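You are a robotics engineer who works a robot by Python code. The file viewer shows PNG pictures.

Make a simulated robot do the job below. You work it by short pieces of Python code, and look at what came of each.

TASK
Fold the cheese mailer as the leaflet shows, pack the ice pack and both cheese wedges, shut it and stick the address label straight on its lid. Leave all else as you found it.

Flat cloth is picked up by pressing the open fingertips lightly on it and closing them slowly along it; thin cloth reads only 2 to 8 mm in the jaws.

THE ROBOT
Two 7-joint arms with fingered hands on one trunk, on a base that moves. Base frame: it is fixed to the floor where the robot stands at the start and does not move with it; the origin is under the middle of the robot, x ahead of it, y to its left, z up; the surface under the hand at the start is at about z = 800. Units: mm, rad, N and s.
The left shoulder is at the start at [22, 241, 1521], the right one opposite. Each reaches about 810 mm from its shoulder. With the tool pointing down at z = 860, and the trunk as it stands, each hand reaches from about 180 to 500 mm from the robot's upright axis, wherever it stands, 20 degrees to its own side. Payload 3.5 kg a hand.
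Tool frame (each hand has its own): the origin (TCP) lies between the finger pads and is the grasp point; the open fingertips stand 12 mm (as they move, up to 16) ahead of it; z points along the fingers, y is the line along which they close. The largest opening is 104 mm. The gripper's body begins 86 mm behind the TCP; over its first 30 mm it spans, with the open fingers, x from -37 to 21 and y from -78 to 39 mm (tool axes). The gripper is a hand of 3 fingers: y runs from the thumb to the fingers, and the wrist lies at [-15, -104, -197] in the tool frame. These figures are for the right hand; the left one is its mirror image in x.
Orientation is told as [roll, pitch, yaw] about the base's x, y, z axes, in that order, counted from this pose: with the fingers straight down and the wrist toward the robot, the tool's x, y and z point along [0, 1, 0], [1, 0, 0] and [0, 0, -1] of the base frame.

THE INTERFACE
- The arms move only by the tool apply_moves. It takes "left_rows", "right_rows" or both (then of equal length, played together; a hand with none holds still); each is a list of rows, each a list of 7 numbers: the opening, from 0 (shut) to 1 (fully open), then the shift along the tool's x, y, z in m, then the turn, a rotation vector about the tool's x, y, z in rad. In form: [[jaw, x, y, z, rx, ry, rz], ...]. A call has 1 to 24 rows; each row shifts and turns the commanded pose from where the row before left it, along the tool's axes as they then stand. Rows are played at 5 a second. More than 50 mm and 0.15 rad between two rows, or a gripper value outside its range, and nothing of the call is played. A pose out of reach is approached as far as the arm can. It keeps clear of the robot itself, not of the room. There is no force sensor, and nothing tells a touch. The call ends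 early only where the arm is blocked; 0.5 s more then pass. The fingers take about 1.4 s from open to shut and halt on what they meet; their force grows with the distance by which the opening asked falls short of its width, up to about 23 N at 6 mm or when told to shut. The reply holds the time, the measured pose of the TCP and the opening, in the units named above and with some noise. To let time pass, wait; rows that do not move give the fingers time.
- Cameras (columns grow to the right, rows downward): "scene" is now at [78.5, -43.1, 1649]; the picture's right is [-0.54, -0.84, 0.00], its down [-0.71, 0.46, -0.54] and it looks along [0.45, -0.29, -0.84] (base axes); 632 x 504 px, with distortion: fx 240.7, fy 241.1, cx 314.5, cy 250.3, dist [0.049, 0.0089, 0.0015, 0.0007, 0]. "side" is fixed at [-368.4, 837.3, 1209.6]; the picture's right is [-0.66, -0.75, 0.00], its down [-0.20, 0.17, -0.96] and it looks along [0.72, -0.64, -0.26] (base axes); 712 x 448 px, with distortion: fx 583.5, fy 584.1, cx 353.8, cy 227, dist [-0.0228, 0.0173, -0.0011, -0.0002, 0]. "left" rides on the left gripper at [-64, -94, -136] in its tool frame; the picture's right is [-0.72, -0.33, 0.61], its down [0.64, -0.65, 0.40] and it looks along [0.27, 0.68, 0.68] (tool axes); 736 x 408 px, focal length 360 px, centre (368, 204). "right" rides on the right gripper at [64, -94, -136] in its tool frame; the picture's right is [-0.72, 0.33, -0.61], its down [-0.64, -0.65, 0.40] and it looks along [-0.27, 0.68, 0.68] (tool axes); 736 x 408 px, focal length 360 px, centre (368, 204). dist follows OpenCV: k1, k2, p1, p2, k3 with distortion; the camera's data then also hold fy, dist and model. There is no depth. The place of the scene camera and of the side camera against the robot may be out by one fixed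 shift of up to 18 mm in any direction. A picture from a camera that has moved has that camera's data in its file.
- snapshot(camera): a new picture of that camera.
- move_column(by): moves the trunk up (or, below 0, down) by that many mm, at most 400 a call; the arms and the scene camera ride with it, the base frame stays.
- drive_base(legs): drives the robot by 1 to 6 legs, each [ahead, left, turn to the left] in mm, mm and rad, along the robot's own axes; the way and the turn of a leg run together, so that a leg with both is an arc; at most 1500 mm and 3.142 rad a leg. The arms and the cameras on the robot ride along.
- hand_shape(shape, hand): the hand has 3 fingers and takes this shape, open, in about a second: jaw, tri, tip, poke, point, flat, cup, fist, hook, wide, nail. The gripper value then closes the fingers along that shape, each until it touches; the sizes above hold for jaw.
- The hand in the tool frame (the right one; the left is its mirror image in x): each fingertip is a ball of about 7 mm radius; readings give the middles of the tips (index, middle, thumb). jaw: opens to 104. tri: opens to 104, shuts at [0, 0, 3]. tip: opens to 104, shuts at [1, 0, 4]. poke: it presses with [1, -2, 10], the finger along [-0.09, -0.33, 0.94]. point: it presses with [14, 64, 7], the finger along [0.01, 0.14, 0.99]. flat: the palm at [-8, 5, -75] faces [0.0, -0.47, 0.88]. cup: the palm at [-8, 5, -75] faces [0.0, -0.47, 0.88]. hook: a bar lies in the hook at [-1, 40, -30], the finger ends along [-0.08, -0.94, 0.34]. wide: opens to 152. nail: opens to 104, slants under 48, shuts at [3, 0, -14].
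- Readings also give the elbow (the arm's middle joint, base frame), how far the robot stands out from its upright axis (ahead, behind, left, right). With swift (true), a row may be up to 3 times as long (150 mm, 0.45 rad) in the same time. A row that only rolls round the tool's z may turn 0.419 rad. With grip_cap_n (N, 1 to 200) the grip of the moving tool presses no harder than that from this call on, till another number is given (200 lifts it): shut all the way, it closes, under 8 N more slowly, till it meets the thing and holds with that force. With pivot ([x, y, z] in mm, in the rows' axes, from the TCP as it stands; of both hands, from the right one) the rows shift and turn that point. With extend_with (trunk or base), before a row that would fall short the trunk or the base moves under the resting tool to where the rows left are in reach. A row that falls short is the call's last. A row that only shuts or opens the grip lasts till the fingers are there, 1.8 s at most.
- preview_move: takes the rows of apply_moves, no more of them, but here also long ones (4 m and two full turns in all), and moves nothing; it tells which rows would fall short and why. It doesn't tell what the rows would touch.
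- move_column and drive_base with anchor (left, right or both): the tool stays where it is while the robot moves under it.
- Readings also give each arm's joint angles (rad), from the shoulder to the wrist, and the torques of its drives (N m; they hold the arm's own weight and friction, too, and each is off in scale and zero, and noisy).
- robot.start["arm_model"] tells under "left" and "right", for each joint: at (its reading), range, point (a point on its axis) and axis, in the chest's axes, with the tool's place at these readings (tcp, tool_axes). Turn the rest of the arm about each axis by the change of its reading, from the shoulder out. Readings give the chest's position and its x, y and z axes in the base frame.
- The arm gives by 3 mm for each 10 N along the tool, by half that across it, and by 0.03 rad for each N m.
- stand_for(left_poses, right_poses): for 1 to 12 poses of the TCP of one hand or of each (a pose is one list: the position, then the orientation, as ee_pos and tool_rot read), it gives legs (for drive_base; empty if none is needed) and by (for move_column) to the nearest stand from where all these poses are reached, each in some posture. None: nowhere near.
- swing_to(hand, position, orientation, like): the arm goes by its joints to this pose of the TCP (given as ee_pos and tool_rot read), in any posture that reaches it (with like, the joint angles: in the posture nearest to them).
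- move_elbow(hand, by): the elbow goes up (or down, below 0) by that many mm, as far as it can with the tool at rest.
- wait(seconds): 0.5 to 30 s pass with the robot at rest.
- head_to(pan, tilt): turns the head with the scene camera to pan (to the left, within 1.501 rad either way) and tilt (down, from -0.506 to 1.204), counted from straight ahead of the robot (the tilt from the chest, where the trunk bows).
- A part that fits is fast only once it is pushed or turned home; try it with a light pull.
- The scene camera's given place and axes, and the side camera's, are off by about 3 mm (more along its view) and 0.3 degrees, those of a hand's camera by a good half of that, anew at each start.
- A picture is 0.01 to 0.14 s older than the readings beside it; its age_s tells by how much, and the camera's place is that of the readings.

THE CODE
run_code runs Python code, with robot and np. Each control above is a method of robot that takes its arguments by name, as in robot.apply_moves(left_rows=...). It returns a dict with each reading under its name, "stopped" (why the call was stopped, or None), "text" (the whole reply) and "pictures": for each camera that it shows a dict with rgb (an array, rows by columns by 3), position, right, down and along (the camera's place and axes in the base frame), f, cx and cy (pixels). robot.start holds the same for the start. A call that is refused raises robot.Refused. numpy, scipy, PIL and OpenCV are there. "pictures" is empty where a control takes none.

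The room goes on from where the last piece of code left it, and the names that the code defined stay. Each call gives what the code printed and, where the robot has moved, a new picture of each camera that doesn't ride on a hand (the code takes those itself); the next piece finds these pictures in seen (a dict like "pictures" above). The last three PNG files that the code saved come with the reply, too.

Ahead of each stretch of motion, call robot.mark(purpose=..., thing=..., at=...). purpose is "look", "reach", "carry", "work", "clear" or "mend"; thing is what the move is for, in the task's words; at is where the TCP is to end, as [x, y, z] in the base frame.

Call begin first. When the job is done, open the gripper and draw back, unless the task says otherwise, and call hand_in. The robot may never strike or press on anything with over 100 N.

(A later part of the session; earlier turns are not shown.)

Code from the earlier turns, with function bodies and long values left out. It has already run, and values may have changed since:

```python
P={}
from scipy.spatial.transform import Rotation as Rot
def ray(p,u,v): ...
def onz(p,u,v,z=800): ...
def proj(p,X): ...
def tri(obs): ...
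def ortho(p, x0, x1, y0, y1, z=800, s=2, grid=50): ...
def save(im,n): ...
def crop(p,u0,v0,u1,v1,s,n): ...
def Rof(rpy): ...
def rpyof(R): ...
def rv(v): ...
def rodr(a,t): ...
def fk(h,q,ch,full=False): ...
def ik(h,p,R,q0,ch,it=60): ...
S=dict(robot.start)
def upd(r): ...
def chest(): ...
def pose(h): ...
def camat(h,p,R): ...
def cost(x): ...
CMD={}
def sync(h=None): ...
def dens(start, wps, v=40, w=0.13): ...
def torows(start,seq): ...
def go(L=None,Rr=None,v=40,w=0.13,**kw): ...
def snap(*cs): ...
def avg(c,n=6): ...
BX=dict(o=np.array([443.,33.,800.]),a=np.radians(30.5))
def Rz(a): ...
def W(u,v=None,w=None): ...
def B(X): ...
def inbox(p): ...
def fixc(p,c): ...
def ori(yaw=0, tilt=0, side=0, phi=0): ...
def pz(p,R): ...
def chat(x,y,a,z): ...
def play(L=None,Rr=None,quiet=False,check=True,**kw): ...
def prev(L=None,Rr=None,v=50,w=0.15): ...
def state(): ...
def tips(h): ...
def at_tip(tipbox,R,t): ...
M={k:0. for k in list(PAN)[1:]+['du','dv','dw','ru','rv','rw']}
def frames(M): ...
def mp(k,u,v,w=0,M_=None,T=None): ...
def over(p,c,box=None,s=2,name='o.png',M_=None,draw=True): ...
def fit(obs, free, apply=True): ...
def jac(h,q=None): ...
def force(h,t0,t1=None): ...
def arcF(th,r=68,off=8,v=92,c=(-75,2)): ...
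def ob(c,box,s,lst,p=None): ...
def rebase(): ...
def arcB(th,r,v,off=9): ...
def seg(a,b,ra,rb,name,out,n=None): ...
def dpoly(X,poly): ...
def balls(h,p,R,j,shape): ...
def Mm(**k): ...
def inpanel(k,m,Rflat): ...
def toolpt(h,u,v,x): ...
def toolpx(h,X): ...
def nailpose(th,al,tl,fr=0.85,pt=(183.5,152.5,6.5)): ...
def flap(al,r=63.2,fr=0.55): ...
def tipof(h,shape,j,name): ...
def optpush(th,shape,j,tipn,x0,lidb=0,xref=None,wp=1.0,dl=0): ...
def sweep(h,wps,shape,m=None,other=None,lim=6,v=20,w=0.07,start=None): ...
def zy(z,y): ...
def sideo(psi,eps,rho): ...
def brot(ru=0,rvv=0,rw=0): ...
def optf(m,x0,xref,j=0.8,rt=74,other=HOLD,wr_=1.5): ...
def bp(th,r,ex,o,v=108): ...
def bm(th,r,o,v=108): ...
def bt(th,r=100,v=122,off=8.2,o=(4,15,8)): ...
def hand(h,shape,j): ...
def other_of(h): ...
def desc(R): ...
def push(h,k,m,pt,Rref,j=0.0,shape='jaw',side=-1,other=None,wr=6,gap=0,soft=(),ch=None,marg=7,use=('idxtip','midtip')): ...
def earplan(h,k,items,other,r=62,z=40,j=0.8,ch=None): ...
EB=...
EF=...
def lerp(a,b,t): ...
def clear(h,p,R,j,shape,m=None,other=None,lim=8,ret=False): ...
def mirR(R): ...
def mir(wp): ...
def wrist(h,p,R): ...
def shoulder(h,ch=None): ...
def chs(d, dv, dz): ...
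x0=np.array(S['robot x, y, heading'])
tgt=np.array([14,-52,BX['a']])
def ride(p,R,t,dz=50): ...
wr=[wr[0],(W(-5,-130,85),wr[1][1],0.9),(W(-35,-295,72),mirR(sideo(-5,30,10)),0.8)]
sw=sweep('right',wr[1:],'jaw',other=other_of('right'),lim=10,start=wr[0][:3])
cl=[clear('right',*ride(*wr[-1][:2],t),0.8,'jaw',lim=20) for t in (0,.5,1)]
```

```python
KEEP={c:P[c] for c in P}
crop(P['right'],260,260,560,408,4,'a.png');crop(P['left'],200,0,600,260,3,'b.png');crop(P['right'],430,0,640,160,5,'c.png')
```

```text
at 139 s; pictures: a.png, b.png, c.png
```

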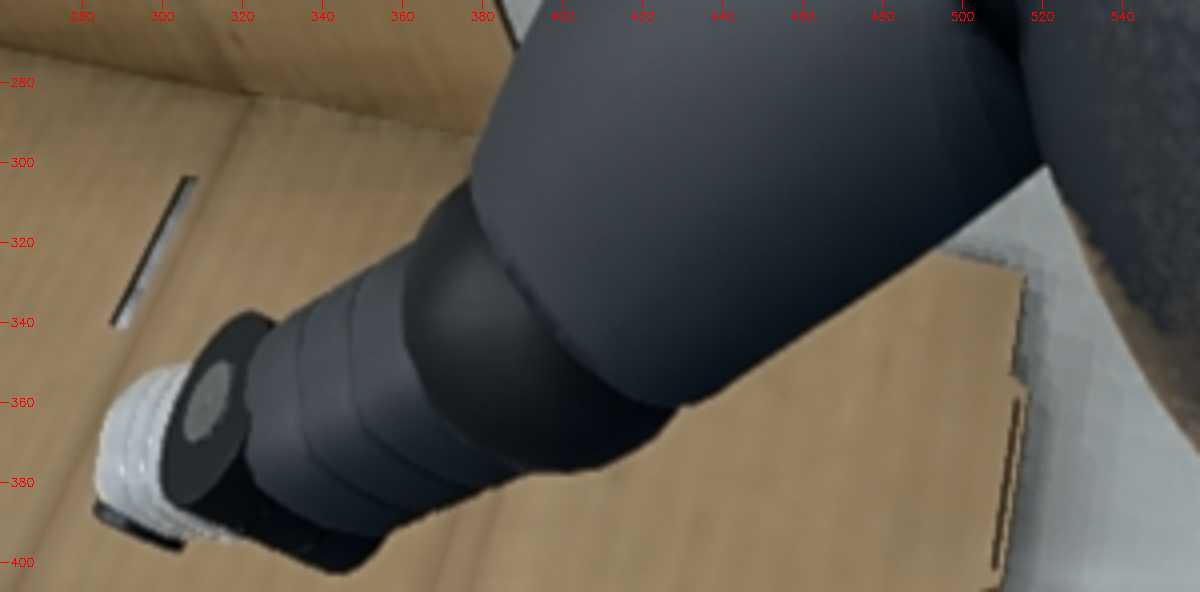

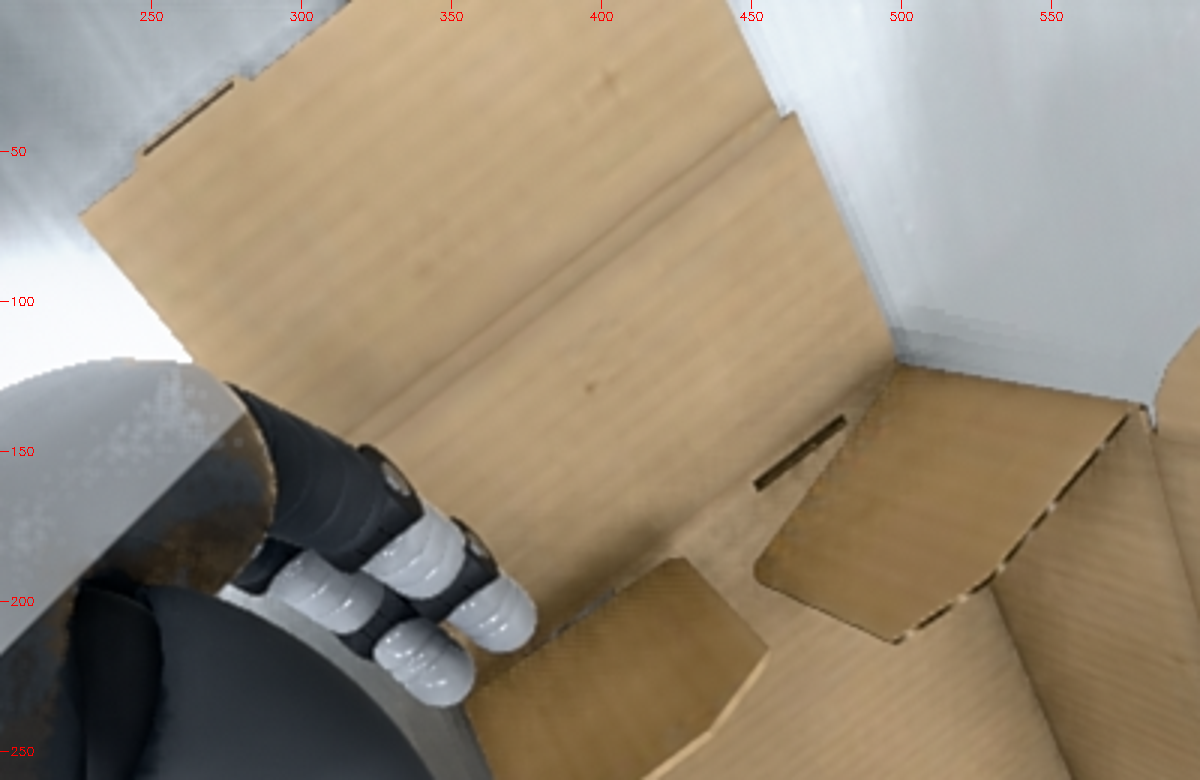

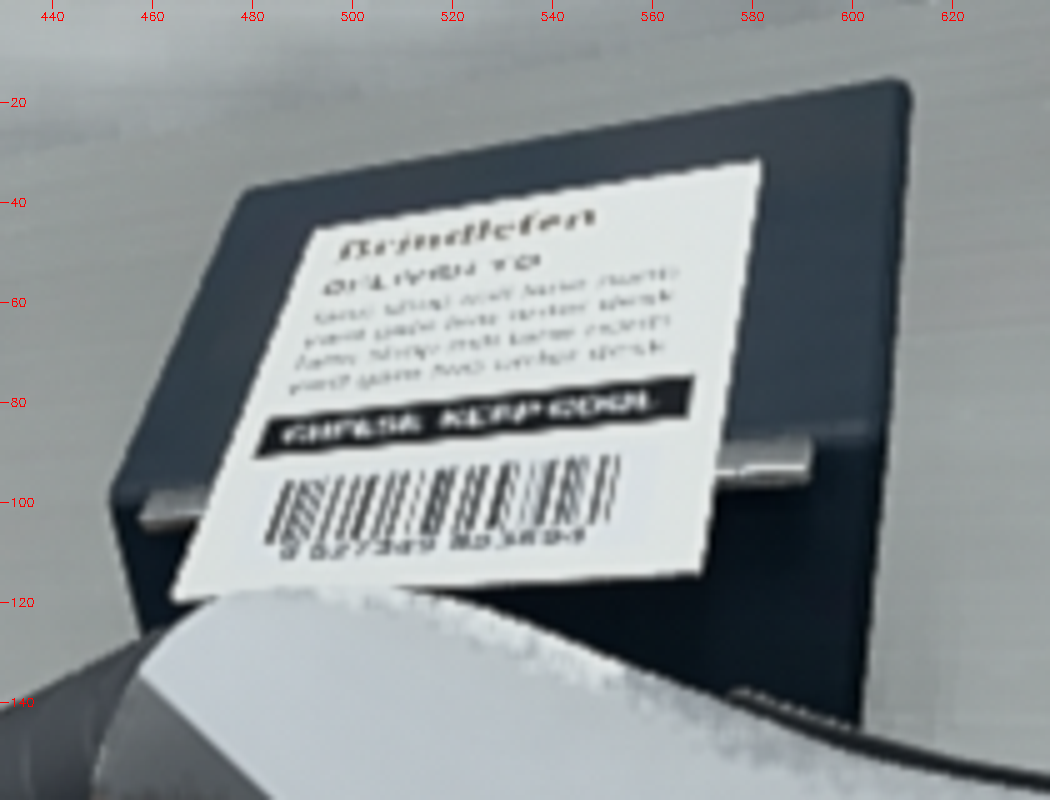

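```python
obs=ob('right',(260,260),4,[('base',62,-121,188,177),('base',28,-121,118,326),('R2',79,-293.5,1024,272),('base',84,-126.5,250,95)])
obs+=ob('left',(200,0),3,[('L2',-79,293.5,80,214),('L',85.5,207.5,795,113),('base',84,126.5,897,362),('base',62,121,843,418),('base',28,121,757,487)])
fit(obs,['du','dv','rw'])
old=dict(BX);EBb=[(B(p),Rz(-BX['a'])@R,j) for p,R,j in EB];EFb=[(B(p),Rz(-BX['a'])@R,j) for p,R,j in EF]
rebase()
EB=[(W(p),Rz(BX['a'])@R,j) for p,R,j in EBb];EF=[(W(p),Rz(BX['a'])@R,j) for p,R,j in EFb]
RP=ori(0,0,-28);zP=RP[:,2];pP=W(-85.5,45,54)
wl=[(W(-80,125,140),lerp((0,CMD['left'][1],0),(0,RP,0),0.6)[1],0.55),(pP-zP*55,RP,0.42),(pP,RP,0.3)]
print(sweep('left',wl,'jaw',lim=10))
e0=mir(EB[0]);e0=(e0[0]+Rz(BX['a'])@[10,0,0],e0[1],0.8)
wr=[(e0[0]+Rz(BX['a'])@[0,-42,8],e0[1],0.8),e0]
print(sweep('right',wr,'jaw',lim=10))
prev(L=wl,Rr=wr)
```

```text
{'du': 1.2, 'dv': 4.0, 'rw': -0.0} [[1.5, 0.4], [0.9, -0.3], [0.5, 1.0], [1.4, 0.3], [-1.8, 0.8], [0.4, -0.5], [-0.8, -2.2], [0.2, -1.6], [-0.5, -2.1]]
[428.67534592  64.90563588 800.        ] 15.162372068607711
{}
{}
14 every row is in reach
left fingertips at the last pose, as now bent (base frame): [[381.0, 91.0, 855.0], [378.0, 106.0, 847.0], [285.0, 71.0, 853.0]]
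right fingertips at the last pose, as now bent (base frame): [[594.0, -77.0, 846.0], [585.0, -85.0, 834.0], [523.0, -102.0, 910.0]]
at 139 s; pictures: scene, side
```

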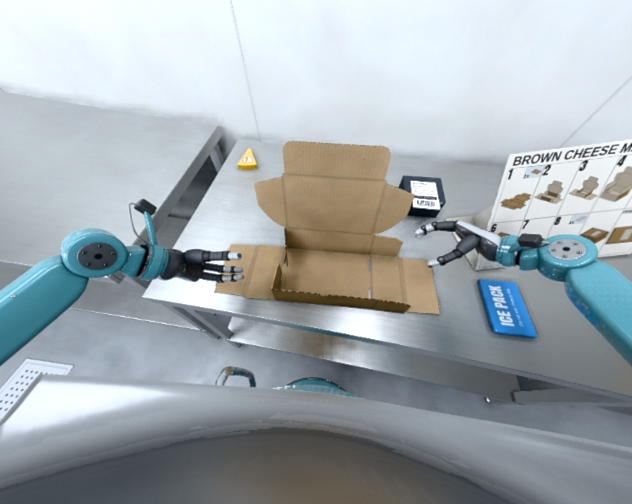

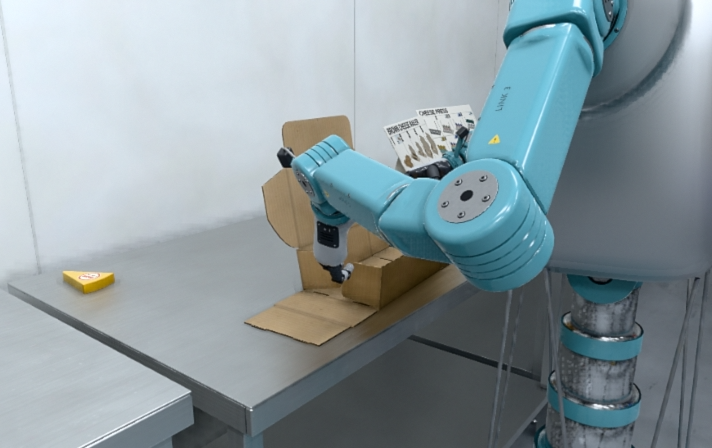

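```python
robot.mark(purpose='reach',thing='cheese mailer: front wall (hold) and back-right ear',at=[float(x) for x in pP])
wr2=[wr[0]+(9,),wr[1]+(4,)]
ok=go(L=wl,Rr=wr2,w=0.15)
if ok:
    ok=go(L=[(None,None,0.0)],grip_cap_n=200)
    t0L=list(S['left_joint torques']);print(tips('left'))
    robot.mark(purpose='work',thing='cheese mailer: hold it down by the front wall',at=[float(x) for x in pP-[0,0,7]])
    ok=go(L=[(pP-[0,0,7],None,0.0,2)])
    print(force('left',t0L),tips('left'))
for c in ['scene','left','right']: snap(c)
over(P['scene'],'scene',(220,160,470,350),4,'a.png')
over(P['right'],'right',None,1.5,'b.png')
over(P['left'],'left',None,1.5,'c.png')
```

```text
left box [-88.1  45.5  56.9] gap 29.8 err [-2.6  0.5  2.9] [ 0.001 -0.004 -0.004] q [0.134, 0.567, -0.881, 2.124, 0.028, -0.984, 1.257]
right box [  84.4 -187.2   76.4] gap 81.1 err [0.8 1.5 0.6] [ 0.001 -0.001  0.001] q [0.654, 0.541, -0.593, 0.939, 1.756, -1.105, 0.564]
left box [-87.9  45.5  56.8] gap 0.0 err [-2.4  0.5  2.8] [ 0.001 -0.004 -0.004] q [0.134, 0.567, -0.881, 2.124, 0.028, -0.986, 1.257]
right box [  84.6 -187.3   76.4] gap 81.1 err [1.  1.3 0.6] [ 0.001 -0.001  0.001] q [0.654, 0.541, -0.593, 0.939, 1.756, -1.105, 0.564]
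[[-83.46622793  38.02216901  56.24617527]
 [-81.48067057  54.12742343  49.49278044]
 [-96.1339315   44.27053065  53.80133108]]
left box [-87.2  44.4  54.8] gap 0.0 err [-1.7 -0.6  7.8] [-0.007 -0.011 -0.005] q [0.141, 0.576, -0.894, 2.117, 0.021, -0.965, 1.276]
right box [  84.  -187.    76.7] gap 81.1 err [0.4 1.7 0.9] [ 0.002 -0.002 -0.002] q [0.654, 0.541, -0.593, 0.939, 1.756, -1.105, 0.564]
(array([1.5, 0.5, 9.5]), array([ 0.34, -0.09, -0.25,  0.06,  0.06, -0.68, -0.09])) [[-83.80776483  37.59150111  53.76795785]
 [-82.07855858  52.66043849  47.17880221]
 [-95.071368    43.01651129  52.45246997]]
at 146 s; pictures: scene, side, a.png, b.png, c.png
```

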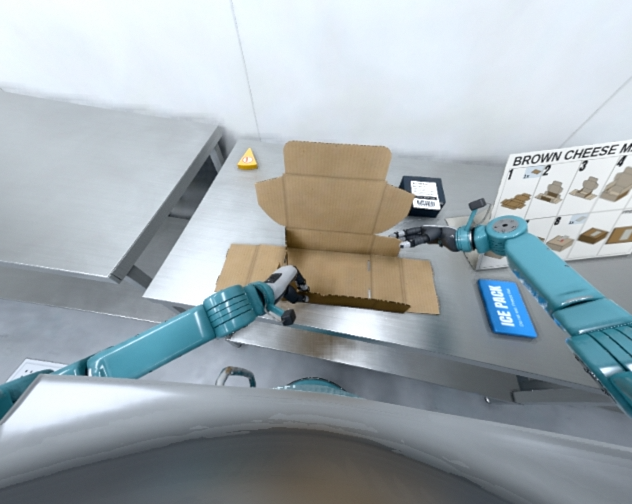

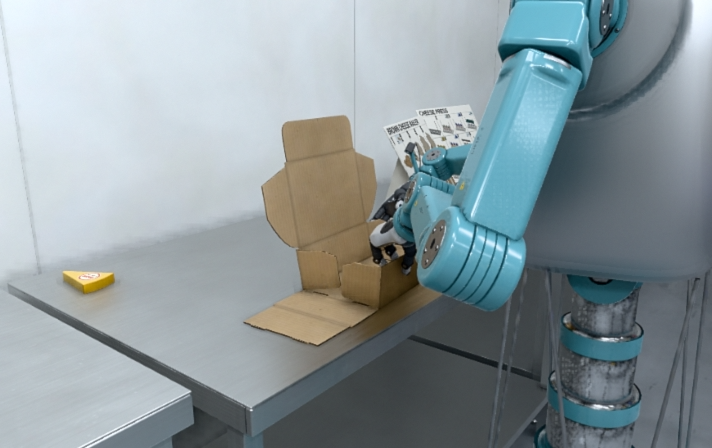

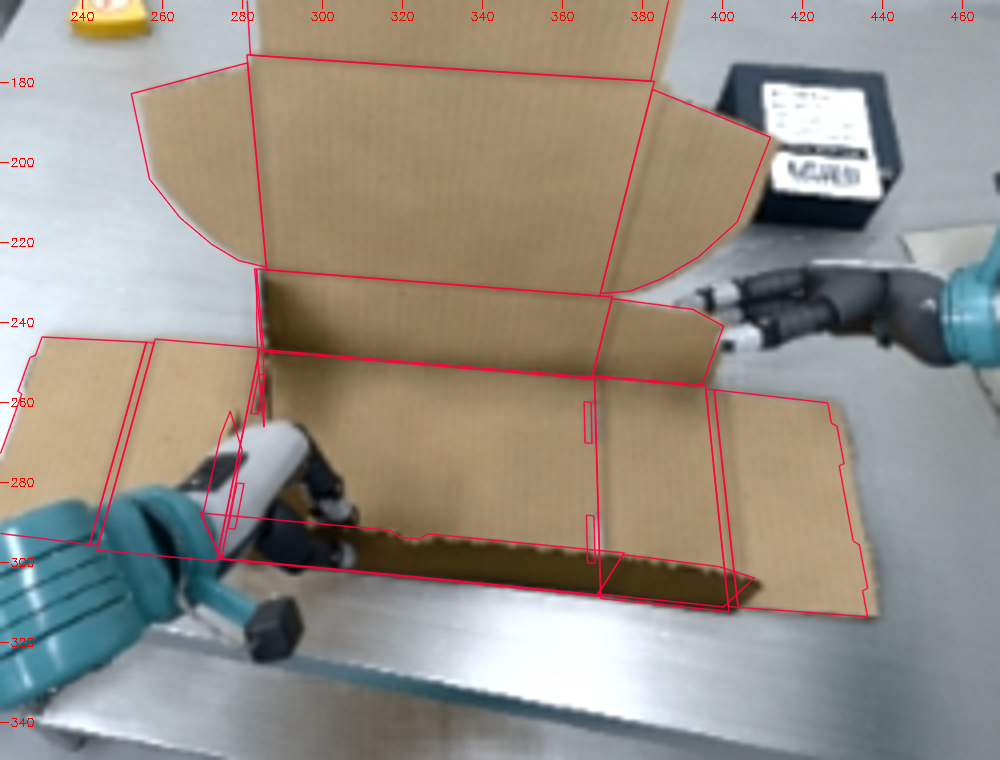

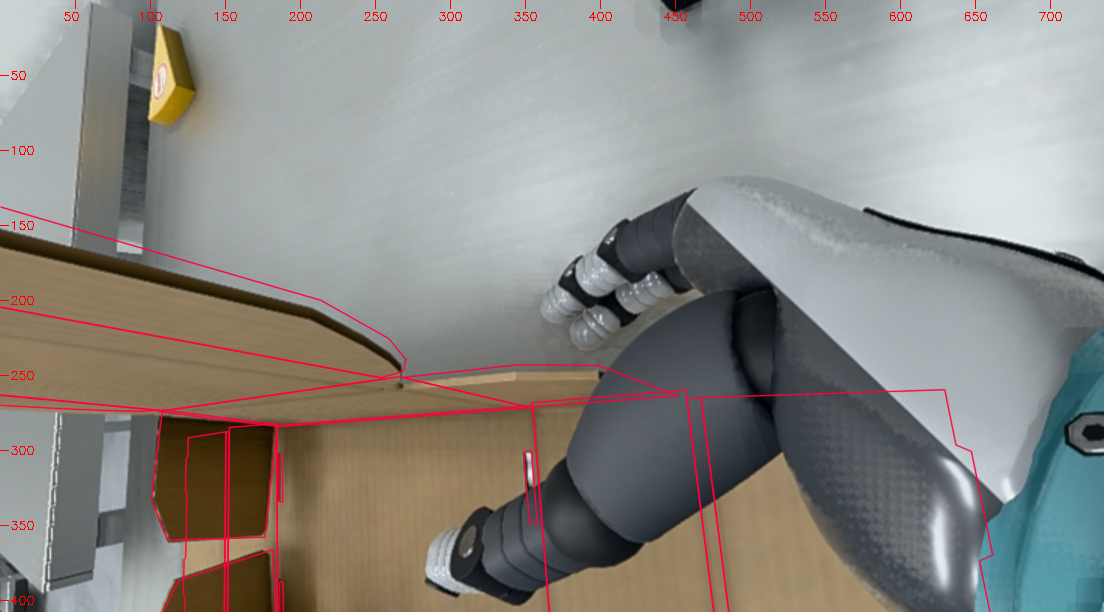

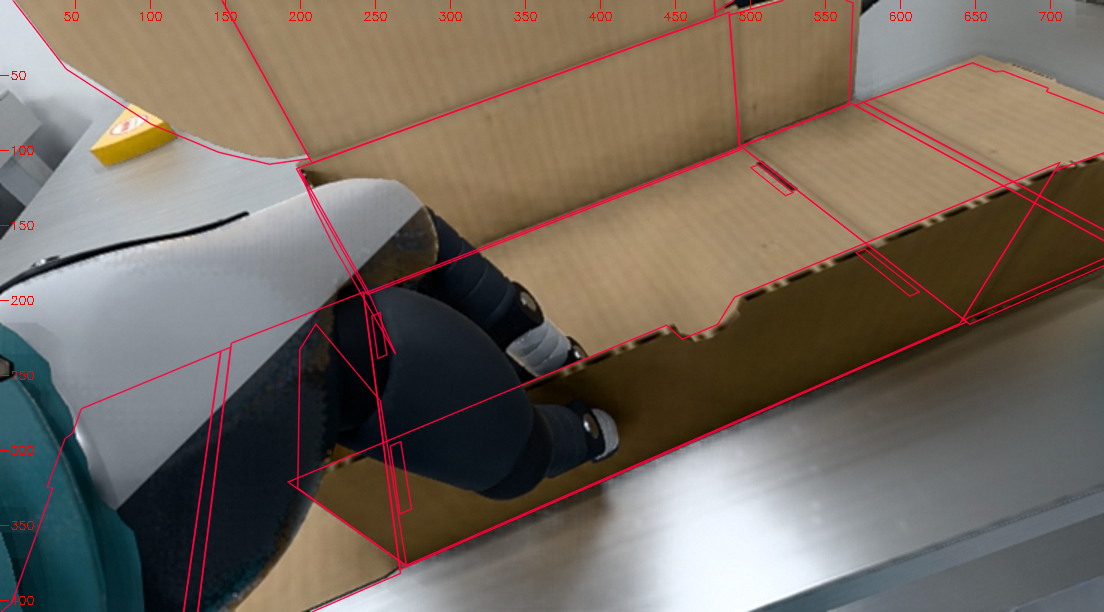

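```python
EBr=[mir(x) for x in EB];EFr=[mir(x) for x in EF]
E=EBr[:-1]+[lerp(EBr[-2],EBr[-1],0.6)]
E[0]=(E[0][0]+Rz(BX['a'])@[3,0,0],)+E[0][1:]
robot.mark(purpose='work',thing='cheese mailer: back-right corner ear',at=[float(x) for x in E[-1][0]])
pH=pP+Rz(BX['a'])@[1.5,0,-11.5]
Rm=EFr[0][1]
rnd=[(W(12,-130,93),EBr[4][1],0.8,2),(W(-45,-218,91),EFr[1][1],0.8),(W(-108,-222,89),Rm,0.8),(W(-122,-178,88),Rm,0.8)]
ok=go(L=[(pH,None,0.0,1)],Rr=[E[0]+(2,)]+E[1:]+[(None,None,None,5)]+rnd[:1],w=0.15,quiet=True)
if ok:
    robot.mark(purpose='reach',thing='cheese mailer: front-right corner ear',at=[float(x) for x in rnd[-1][0]])
    ok=go(Rr=rnd[1:],w=0.15,v=38)
print(force('left',t0L),tips('left'))
M['BR']=90
for c in ['scene','left','right']: snap(c)
over(P['scene'],'scene',(220,160,470,350),4,'a.png')
over(P['right'],'right',None,1.5,'b.png')
over(P['left'],'left',None,1.5,'c.png')
```

```text
left box [-83.4  45.6  54.7] gap 0.0 err [ 0.6  0.6 12.2] [-0.007 -0.016 -0.004] q [0.145, 0.574, -0.892, 2.107, 0.023, -0.955, 1.274]
right box [-120.8 -175.3   86.9] gap 81.1 err [ 1.2  2.7 -1.1] [-0.002 -0.003 -0.004] q [-0.038, 1.161, -0.684, 2.147, 1.112, -0.552, 2.365]
(array([ 5.8, -1.4, 12.2]), array([-0.04, -0.27,  0.18,  0.05,  0.11, -0.62, -0.02])) [[-79.96508717  38.73036022  53.69869495]
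 [-78.21765218  53.78766041  47.08778109]
 [-91.1381504   43.1759698   52.84475498]]
at 152 s; pictures: scene, side, a.png, b.png, c.png
```

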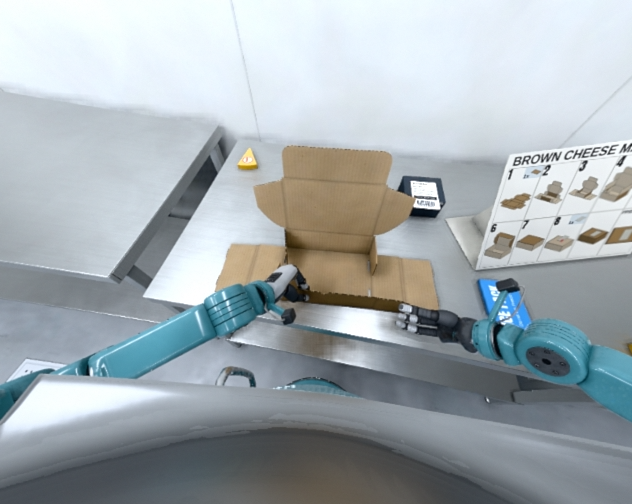

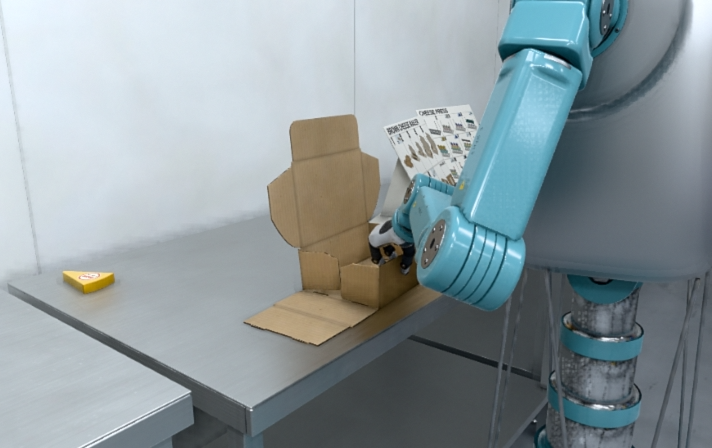

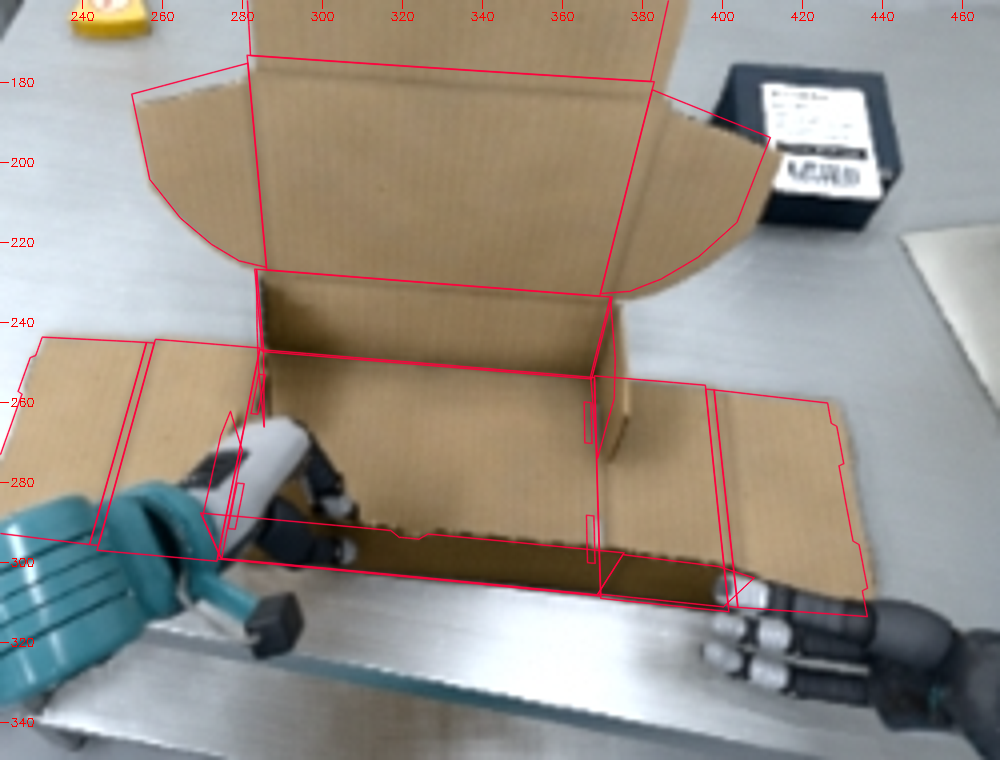

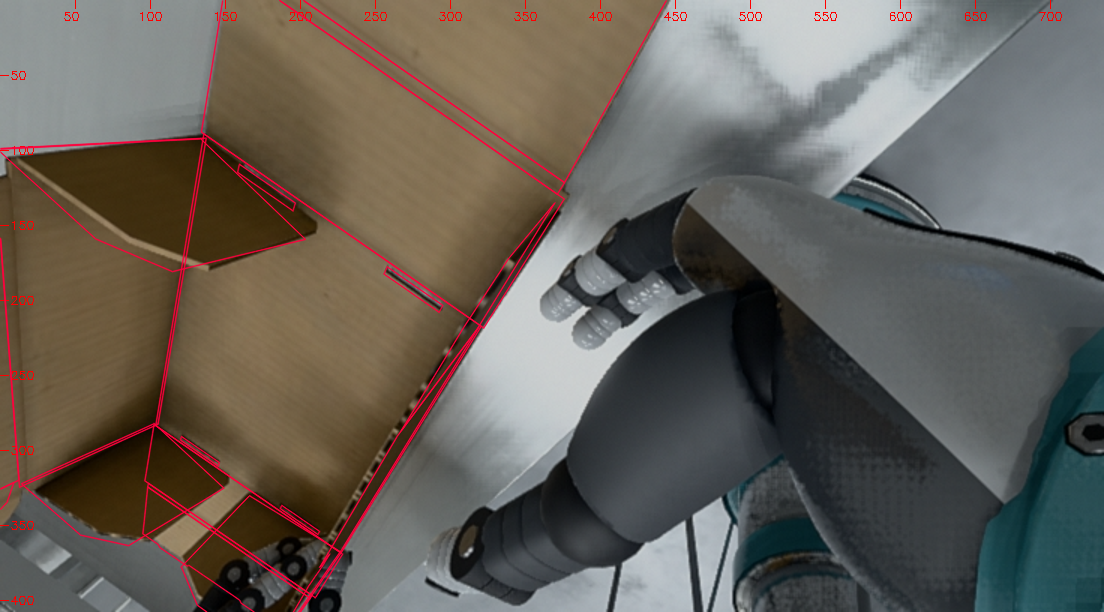

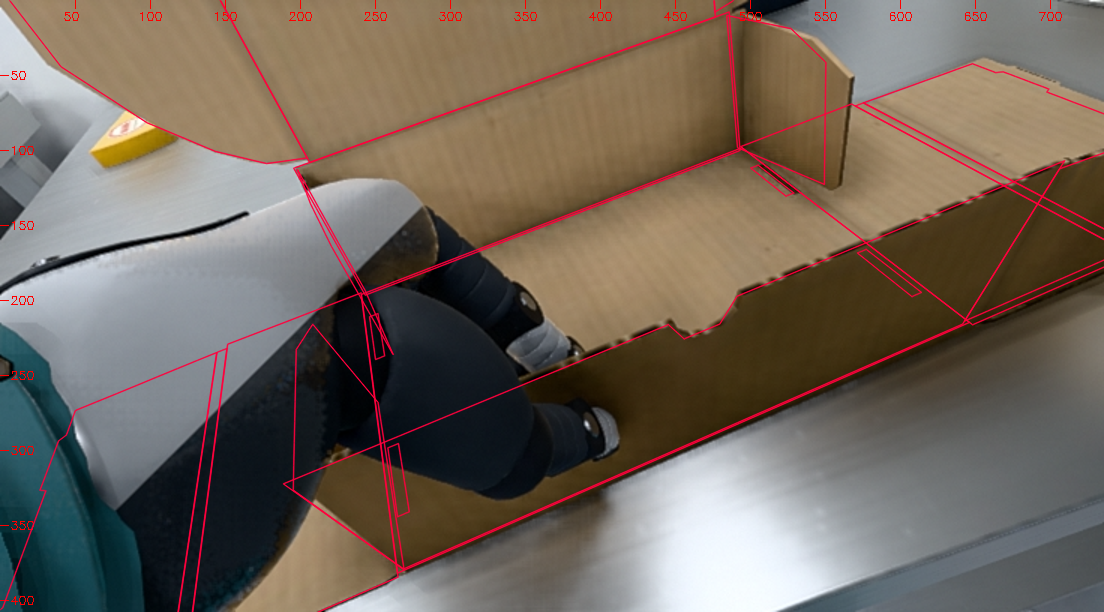

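```python
obs=ob('left',(0,0),1.5,[('BR',86,-204,836,187),('BR',146,-204,851,77)])+ob('right',(0,0),1.5,[('BR',86,-204,316,228),('BR',146,-204,208,267),('B',164.5,-124.5,12,157)])
fit(obs,['B','BR']);M['F']=89.5;M['FR']=90
def rs(h,psi,e,rho):
    R=sideo(psi,e,rho);return R if h=='left' else mirR(R)
def sideplan(h,states,u0=0,other=None,verbose=True):
    k='L' if h=='left' else 'R';sv=1 if h=='left' else -1;out=[];q=S[h+'_joint angles']
    for a,a1,a2,r2,j,ref in states:
        m=Mm(**{k:a,k+'1':a1,k+'2':a2});p,R,c=push(h,k+'2',m,(u0,sv*(213.5+r2)),rs(h,*ref),j,other=other,wr=12)
        q,e1,e2=ik(h,p,R,q,chest())
        if verbose: print((a,a1,a2),np.round(B(p)),round(c,1),desc(R),'q',np.round(q,1),round(e1),clear(h,p,R,j,'jaw',m,other,lim=5))
        out.append((p,R,j))
    return out
ST=[(13,3,3,56,1.0,(0,18,45)),(30,12,12,56,1.0,(0,21,30)),(50,16,16,55,1.0,(0,26,12)),(70,17,17,54,1.0,(0,33,-12)),(90,17,17,54,1.0,(0,42,-38)),(90,32,32,54,1.0,(0,52,-62)),(90,47,45,54,0.8,(0,62,-84))]
SR=sideplan('right',ST,other=other_of('right'))
```

```text
{'B': 83.4, 'BR': 85.1} [[-0.9, 4.2], [-2.5, 0.4], [4.1, -2.6], [-1.4, -3.2], [-3.3, 3.0]]
(13, 3, 3) [ -40. -259.   68.] 0.0 ('z', array([ 0.  ,  0.95, -0.31]), 'y', array([ 0.71, -0.22, -0.67])) q [ 0.1  1.1 -0.7  1.7  1.9 -0.5  0.8] 0 {'idxtip-R2': 0, 'idx-R2': 3}
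(30, 12, 12) [ -50. -237.  113.] 0.0 ('z', array([ 0.  ,  0.93, -0.36]), 'y', array([ 0.87, -0.18, -0.47])) q [ 0.   1.2 -0.6  1.9  1.9 -0.3  0.7] 0 {'idxtip-R2': 0}
(50, 16, 16) [ -57. -198.  136.] 0.0 ('z', array([ 0.  ,  0.9 , -0.44]), 'y', array([ 0.98, -0.09, -0.19])) q [-0.   1.2 -0.6  2.   1.7 -0.2  0.5] 0 {'idxtip-R2': 0}
(70, 17, 17) [ -58. -160.  132.] 0.0 ('z', array([ 0.  ,  0.84, -0.54]), 'y', array([0.98, 0.11, 0.17])) q [-0.1  0.9 -0.4  2.   1.8 -0.3 -0.1] 0 {'idxtip-R2': 0}
(90, 17, 17) [ -48. -128.  114.] 0.0 ('z', array([ 0.  ,  0.74, -0.67]), 'y', array([0.79, 0.41, 0.46])) q [ 0.   0.7 -0.4  1.8  1.9 -0.6 -0.7] 0 {'idxtip-R2': 0, 'midtip-R2': 2}
(90, 32, 32) [ -30. -121.   90.] 0.0 ('z', array([ 0.  ,  0.62, -0.79]), 'y', array([0.47, 0.7 , 0.54])) q [ 0.2  0.6 -0.4  1.6  1.9 -0.9 -1.1] 0 {'midtip-R2': 0, 'idxtip-R2': 2}
(90, 47, 45) [  -8. -112.   73.] 0.0 ('z', array([ 0.  ,  0.47, -0.88]), 'y', array([0.1 , 0.88, 0.47])) q [ 0.5  0.5 -0.6  1.4  1.8 -1.1 -1.4] 0 {'midtip-R2': 0, 'idxtip-R2': 1}
at 152 s; pictures: none, as the robot has not moved
```

```python
E=[(p+Rz(BX['a'])@[1.5,0,0],R,j) for p,R,j in EFr[:-1]+[lerp(EFr[-2],EFr[-1],0.8)]]
Rs=SR[0][1];cf=np.array([-2.5,59,3.5])
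def ft(h,tip,R,j=1.0): return (W(tip)-R@np.array([-2.5 if h=='right' else 2.5,52*j+7,3.5]),R,j)
out=[(W(-27,-122,93),EFr[4][1],0.8,2),ft('right',(-8,-250,50),lerp((0,EFr[4][1],0),(0,Rs,0),0.7)[1],0.95),ft('right',(0,-322,26),Rs)]
print(sweep('right',out[1:],'jaw',lim=8,start=out[0][:3]),clear('right',*out[-1],'jaw',lim=30))
robot.mark(purpose='work',thing='cheese mailer: front-right corner ear',at=[float(x) for x in E[-1][0]])
ok=go(Rr=E+[(None,None,None,6)]+out[:1],w=0.15,quiet=True)
if ok:
    robot.mark(purpose='reach',thing='cheese mailer: right side panel',at=[float(x) for x in out[-1][0]])
    ok=go(Rr=out[1:],w=0.15,v=40)
print(force('left',t0L),tips('left'),tips('right'))
for c in ['scene','left','right']: snap(c)
over(P['scene'],'scene',(220,160,520,380),3,'a.png')
over(P['right'],'right',None,1.5,'b.png')
over(P['left'],'left',None,1.5,'c.png')
```

```text
{'mid-ice': (12, 10), 'palm-ice': (14, 10), 'idx-ice': (25, 10)} {'mid-table': 12, 'mid-ice': 12, 'midtip-table': 13, 'palm-ice': 14, 'idx-table': 23, 'idxtip-table': 25, 'idx-ice': 25, 'midtip-R2': 28}
left box [-83.3  45.6  54.6] gap 0.0 err [ 0.7  0.6 12.1] [-0.007 -0.016 -0.004] q [0.145, 0.574, -0.892, 2.105, 0.023, -0.953, 1.274]
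right box [ -37.9 -310.    66.9] gap 102.8 err [ 2.1  1.9 -1.5] [ 0.003 -0.004 -0.002] q [0.014, 1.056, -0.419, 1.532, 2.002, -0.703, 0.62]
(array([ 4.3,  0.4, 13.7]), array([ 0.01, -0.3 ,  0.08,  0.08, -0.05, -0.78, -0.07])) [[-79.86856832  38.70420469  53.59869495]
 [-78.12113334  53.76150487  46.98778109]
 [-90.43424931  42.67630565  52.09909531]] [[   7.73258152 -318.44416727   31.38504646]
 [  -2.96475215 -321.32801055   18.4548299 ]
 [ -80.65878728 -295.8934984   106.24994648]]
at 157 s; pictures: scene, side, a.png, b.png, c.png
```

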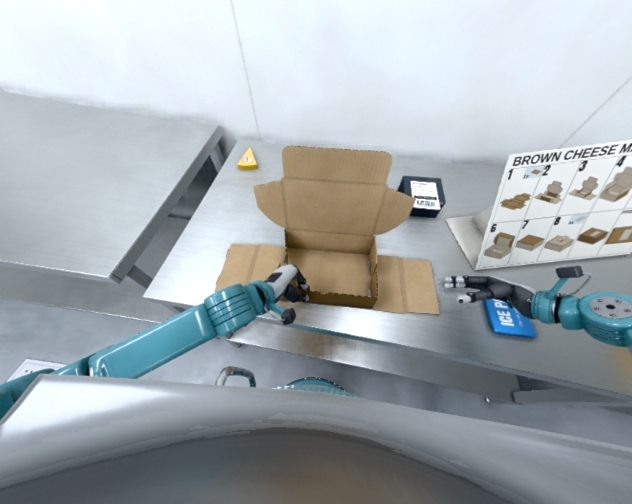

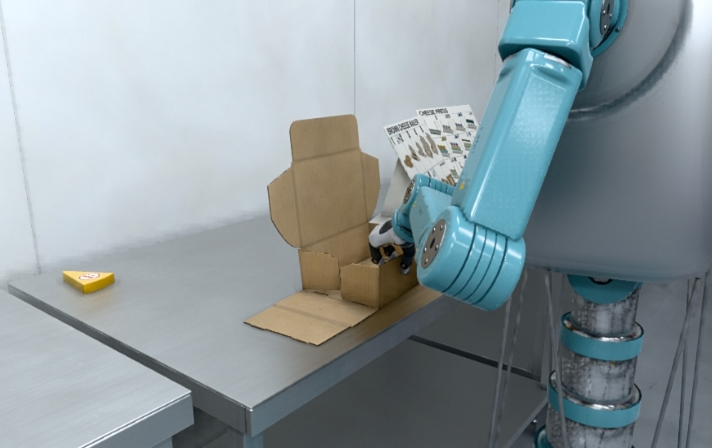

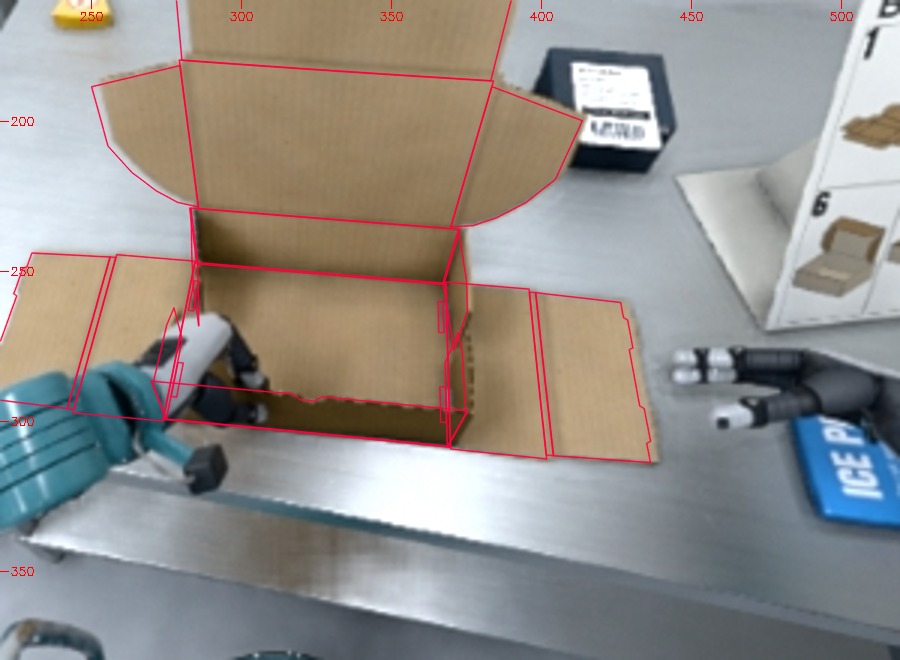

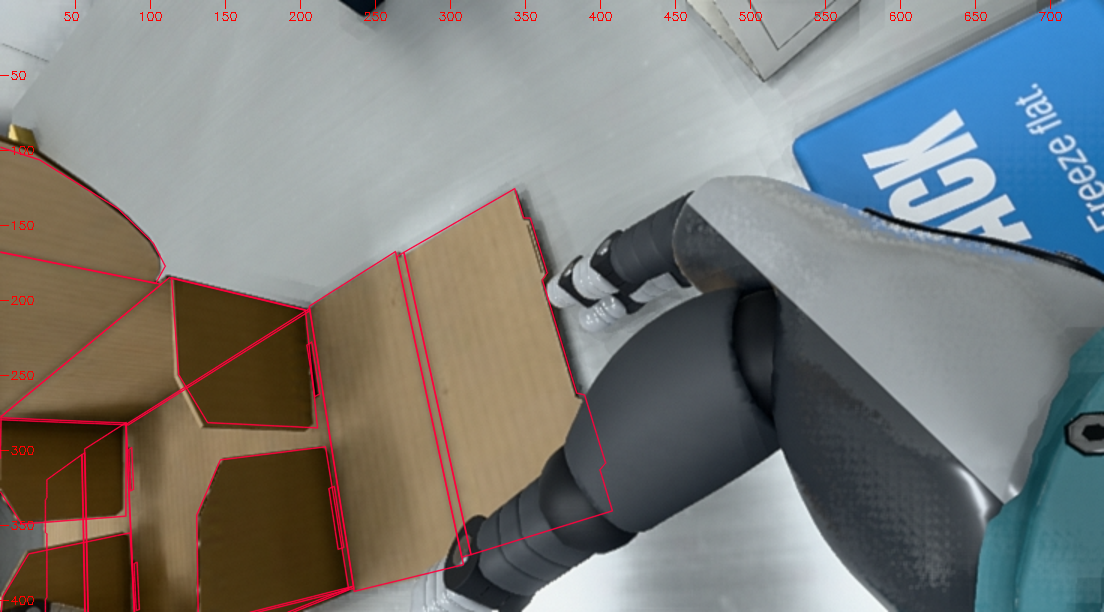

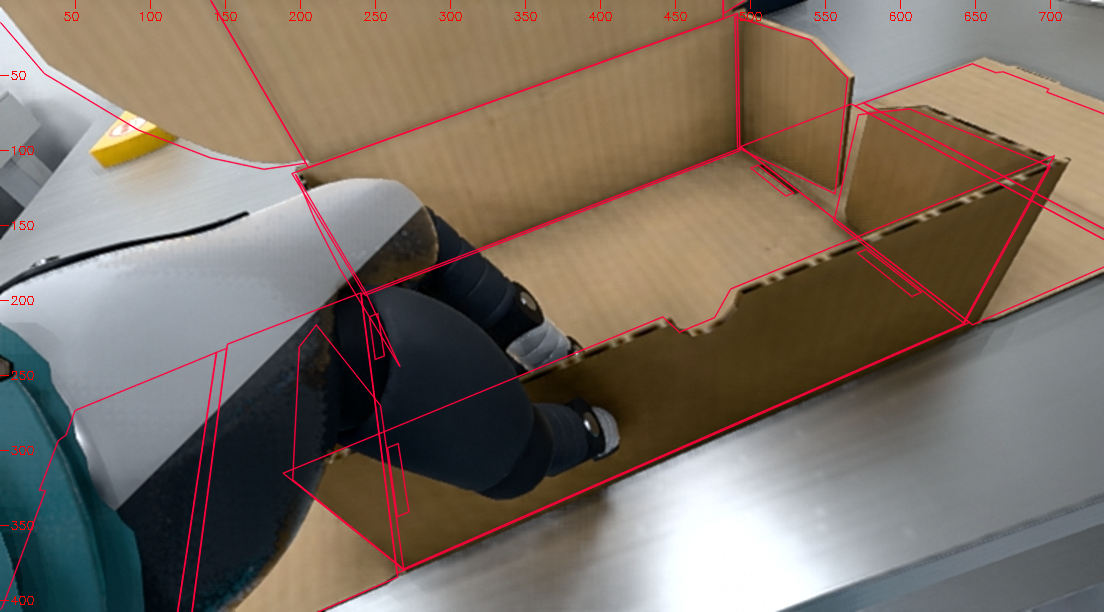

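```python
def tilt(p,R,ru,rvv,piv):
    Q=brot(ru,0,0)@brot(0,rvv,0);c=W(piv);return c+Q@(p-c),Q@R
pN=W(-84,45,55)
pT,RT=tilt(pN,RP,-7,3,(84,126.5,0))
print(B(pT))
robot.mark(purpose='work',thing='cheese mailer: tip it to lift the right side panel',at=[float(x) for x in pT])
ok=go(L=[(pN,RP,0.0,1),(pT,RT,0.0,3)])
Q=Rz(-BX['a'])@brot(-7,0,0)@brot(0,3,0)@Rz(BX['a']);c=np.array([84,126.5,0]);t=c-Q@c;rvv=np.degrees(Rot.from_matrix(Q).as_rotvec())
mT=Mm(du=t[0],dv=t[1],dw=t[2],ru=rvv[0],rv=rvv[1],rw=rvv[2],L=5)
for c in ['scene','side','right']: snap(c)
over(P['scene'],'scene',(220,160,520,380),3,'a.png',M_=mT)
over(P['right'],'right',None,1.5,'b.png',M_=mT)
over(P['side'],'side',(200,160,500,380),3,'c.png',M_=mT)
```

```text
[-80.89128425  53.37264552  73.17447921]
left box [-83.1  53.3  74.8] gap 0.0 err [-2.2 -0.1  1.6] [-0.002  0.001  0.001] q [0.159, 0.656, -0.838, 2.147, 0.22, -0.892, 1.283]
right box [ -37.5 -309.8   66.5] gap 102.8 err [ 2.4  2.1 -1.9] [ 0.001 -0.002 -0.002] q [0.016, 1.058, -0.421, 1.534, 1.998, -0.702, 0.625]
at 159 s; pictures: scene, side, a.png, b.png, c.png
```

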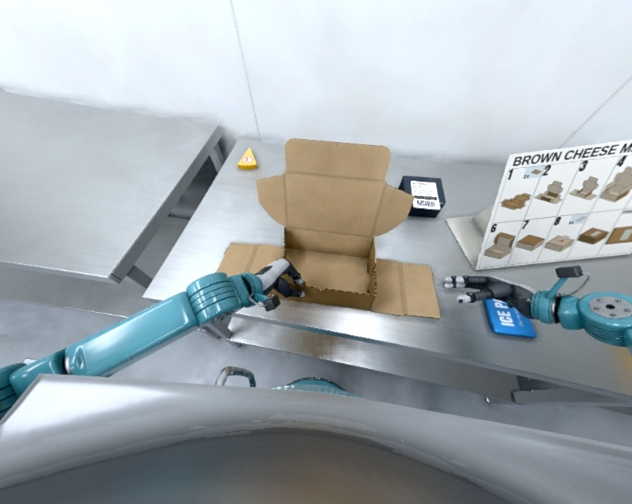

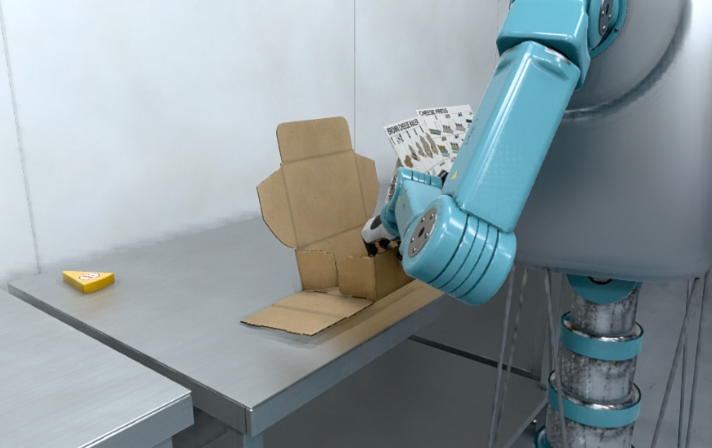

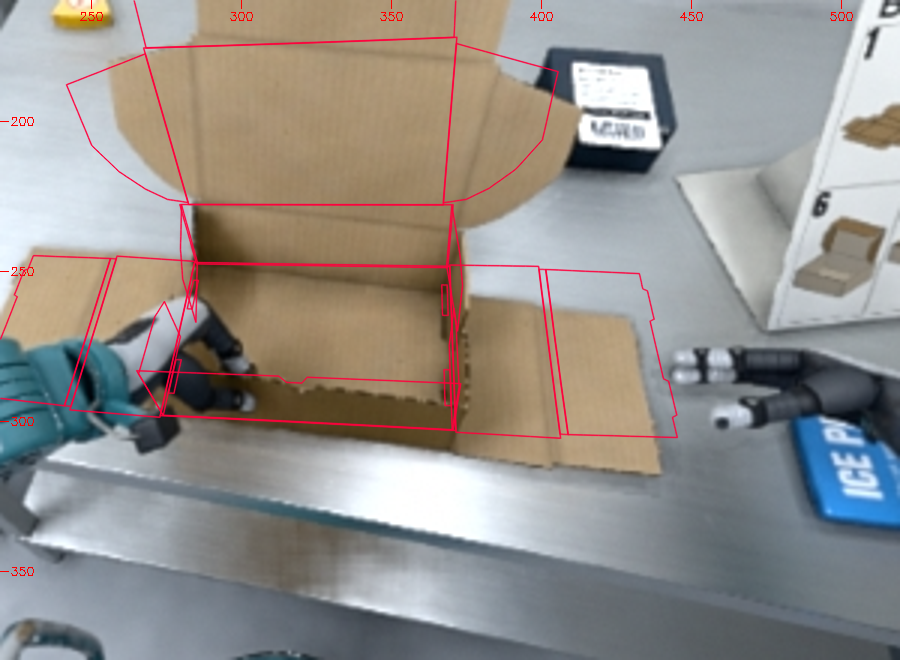

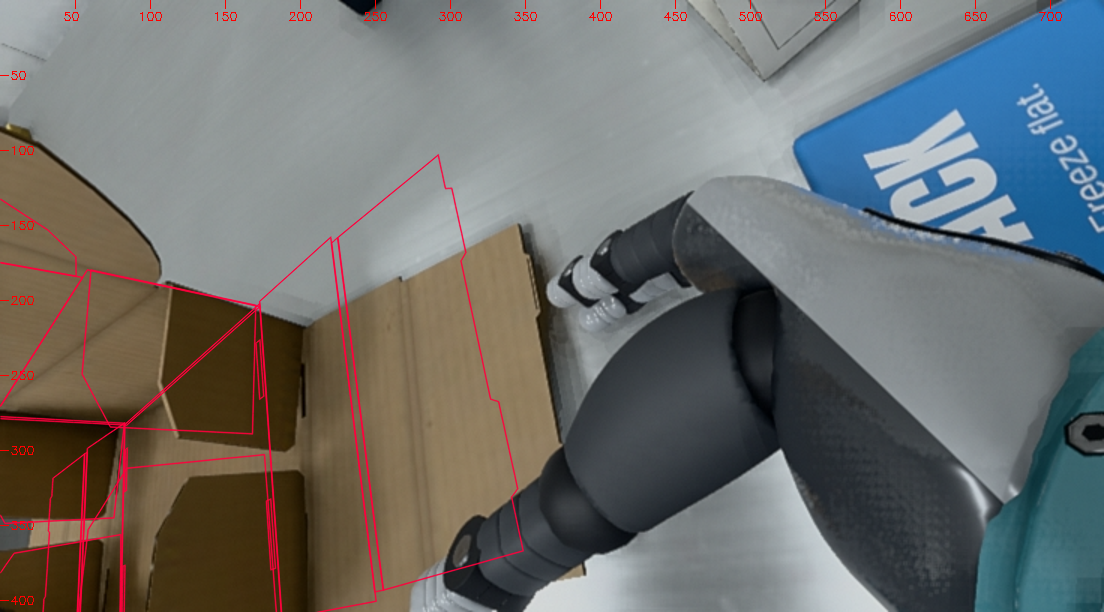

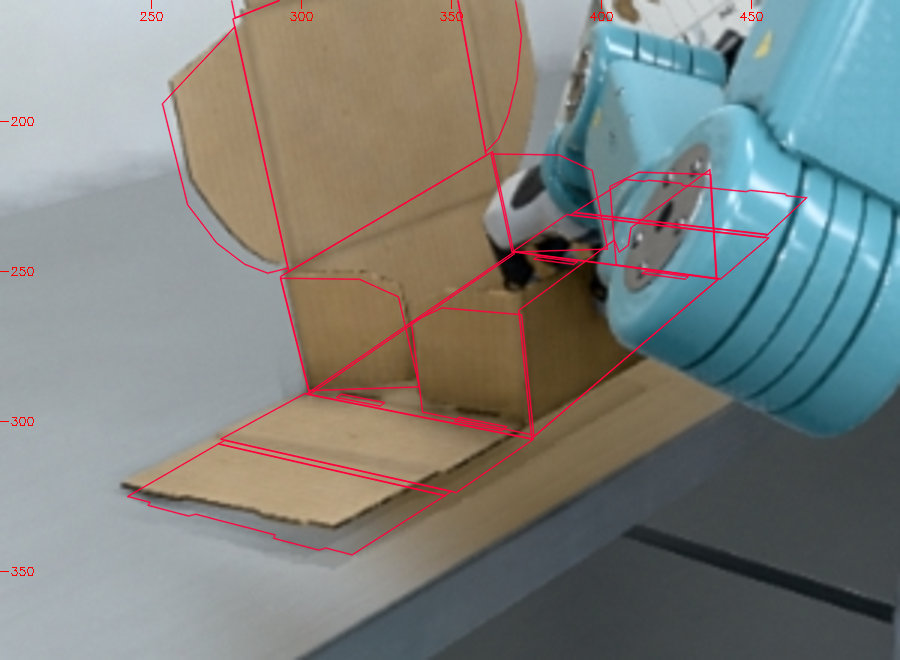

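```python
M0=dict(M)
obs=ob('right',(0,0),1.5,[('R2',79,-293.5,520,225),('R',85.5,-207.5,401,278),('base',84,-126.5,305,326),('R2',-79,-293.5,585,574),('B',164.5,-124.5,170,283)])
obs+=ob('side',(200,160),3,[('L2',79,293.5,121,485),('L2',-79,293.5,337,525),('base',84,126.5,309,391),('base',-84,126.5,527,427)])
obs+=ob('scene',(220,160),3,[('R2',-79,-293.5,660,474),('R2',79,-293.5,629,316),('base',-84,-126.5,455,454)])
fit(obs,['du','dv','dw','ru','rv','rw','R','L'])
mcur=dict(M);M.update(M0)
print([np.round(mp('base',u,v,-1,mcur),1) for u,v in [(84,126),(84,-126),(-84,126),(-84,-126)]])
print(tips('left'))
```

```text
{'du': -7.1, 'dv': 4.6, 'dw': 10.8, 'ru': 0.1, 'rv': 7.2, 'rw': -2.2, 'R': -0.2, 'L': 0.0} [[0.2, -1.7], [-2.1, -0.8], [2.8, 0.7], [0.5, 0.5], [-0.3, 0.1], [0.0, 0.0], [-0.0, -0.0], [-0.2, 1.2], [0.2, -1.4], [-1.7, 0.4], [-2.4, 1.0], [-3.1, -1.1]]
[array([ 80.9, 127.3,   0.2]), array([  71.1, -124.6,    0.4]), array([-85.6, 133.8,  21.2]), array([ -95.4, -118. ,   21.4])]
[[-79.78882897  46.35884033  74.34587721]
 [-78.55853138  60.57157055  65.98138872]
 [-91.64580519  51.78729744  73.04819918]]
at 159 s; pictures: none, as the robot has not moved
```

```python
def pitch(p,R,deg,piv,yaw=0):
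    Q=Rz(BX['a']+np.radians(yaw))@rv([0,np.radians(deg),0])@Rz(-BX['a']-np.radians(yaw));c=W(piv);return c+Q@(p-c),Q@R
arc=[pitch(pT,RT,d,(76,0,0),-2.2)+(0.0,) for d in (4.6,9.2,13.8)]
Q=Rz(np.radians(-2.2))@rv([0,np.radians(21),0]);t=np.array([76,1.3,0])-Q@[84,0,0];rvv=np.degrees(Rot.from_matrix(Q).as_rotvec())
mT=Mm(du=t[0],dv=t[1],dw=t[2],ru=rvv[0],rv=rvv[1],rw=rvv[2],R=-1)
wr=[ft('right',(-62,-320,24),Rs)+(4,),ft('right',(-62,-264,24),Rs)+(3,)]
print(sweep('right',wr,'jaw',m=mT,lim=10,other=('left',arc[-1][0],arc[-1][1],0,'jaw')))
robot.mark(purpose='work',thing='cheese mailer: tip it to lift the right side panel',at=[float(x) for x in arc[-1][0]])
ok=go(L=arc,Rr=wr[:1])
for c in ['scene','side','right']: snap(c)
over(P['scene'],'scene',(220,160,520,380),3,'a.png',M_=mT)
over(P['right'],'right',None,1.5,'b.png',M_=mT)
over(P['side'],'side',(200,160,500,380),3,'c.png',M_=mT)
```

```text
{'idx-R2': (-3, 6), 'idxtip-R2': (6, 5), 'mid-ice': (9, 3), 'mid-table': (10, 3), 'palm-ice': (12, 3), 'idx-ice': (22, 2)}
left box [-60.7  52.6 110.6] gap 0.0 err [-1.9  0.1  1.7] [ 0.005 -0.003  0.001] q [0.401, 0.621, -0.813, 2.114, 0.607, -1.183, 1.267]
right box [-101.1 -308.8   65.4] gap 102.8 err [ 0.9  1.1 -1. ] [ 0.001  0.    -0.002] q [-0.321, 1.164, -0.281, 1.712, 2.145, -0.557, 0.492]
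at 161 s; pictures: scene, side, a.png, b.png, c.png
```

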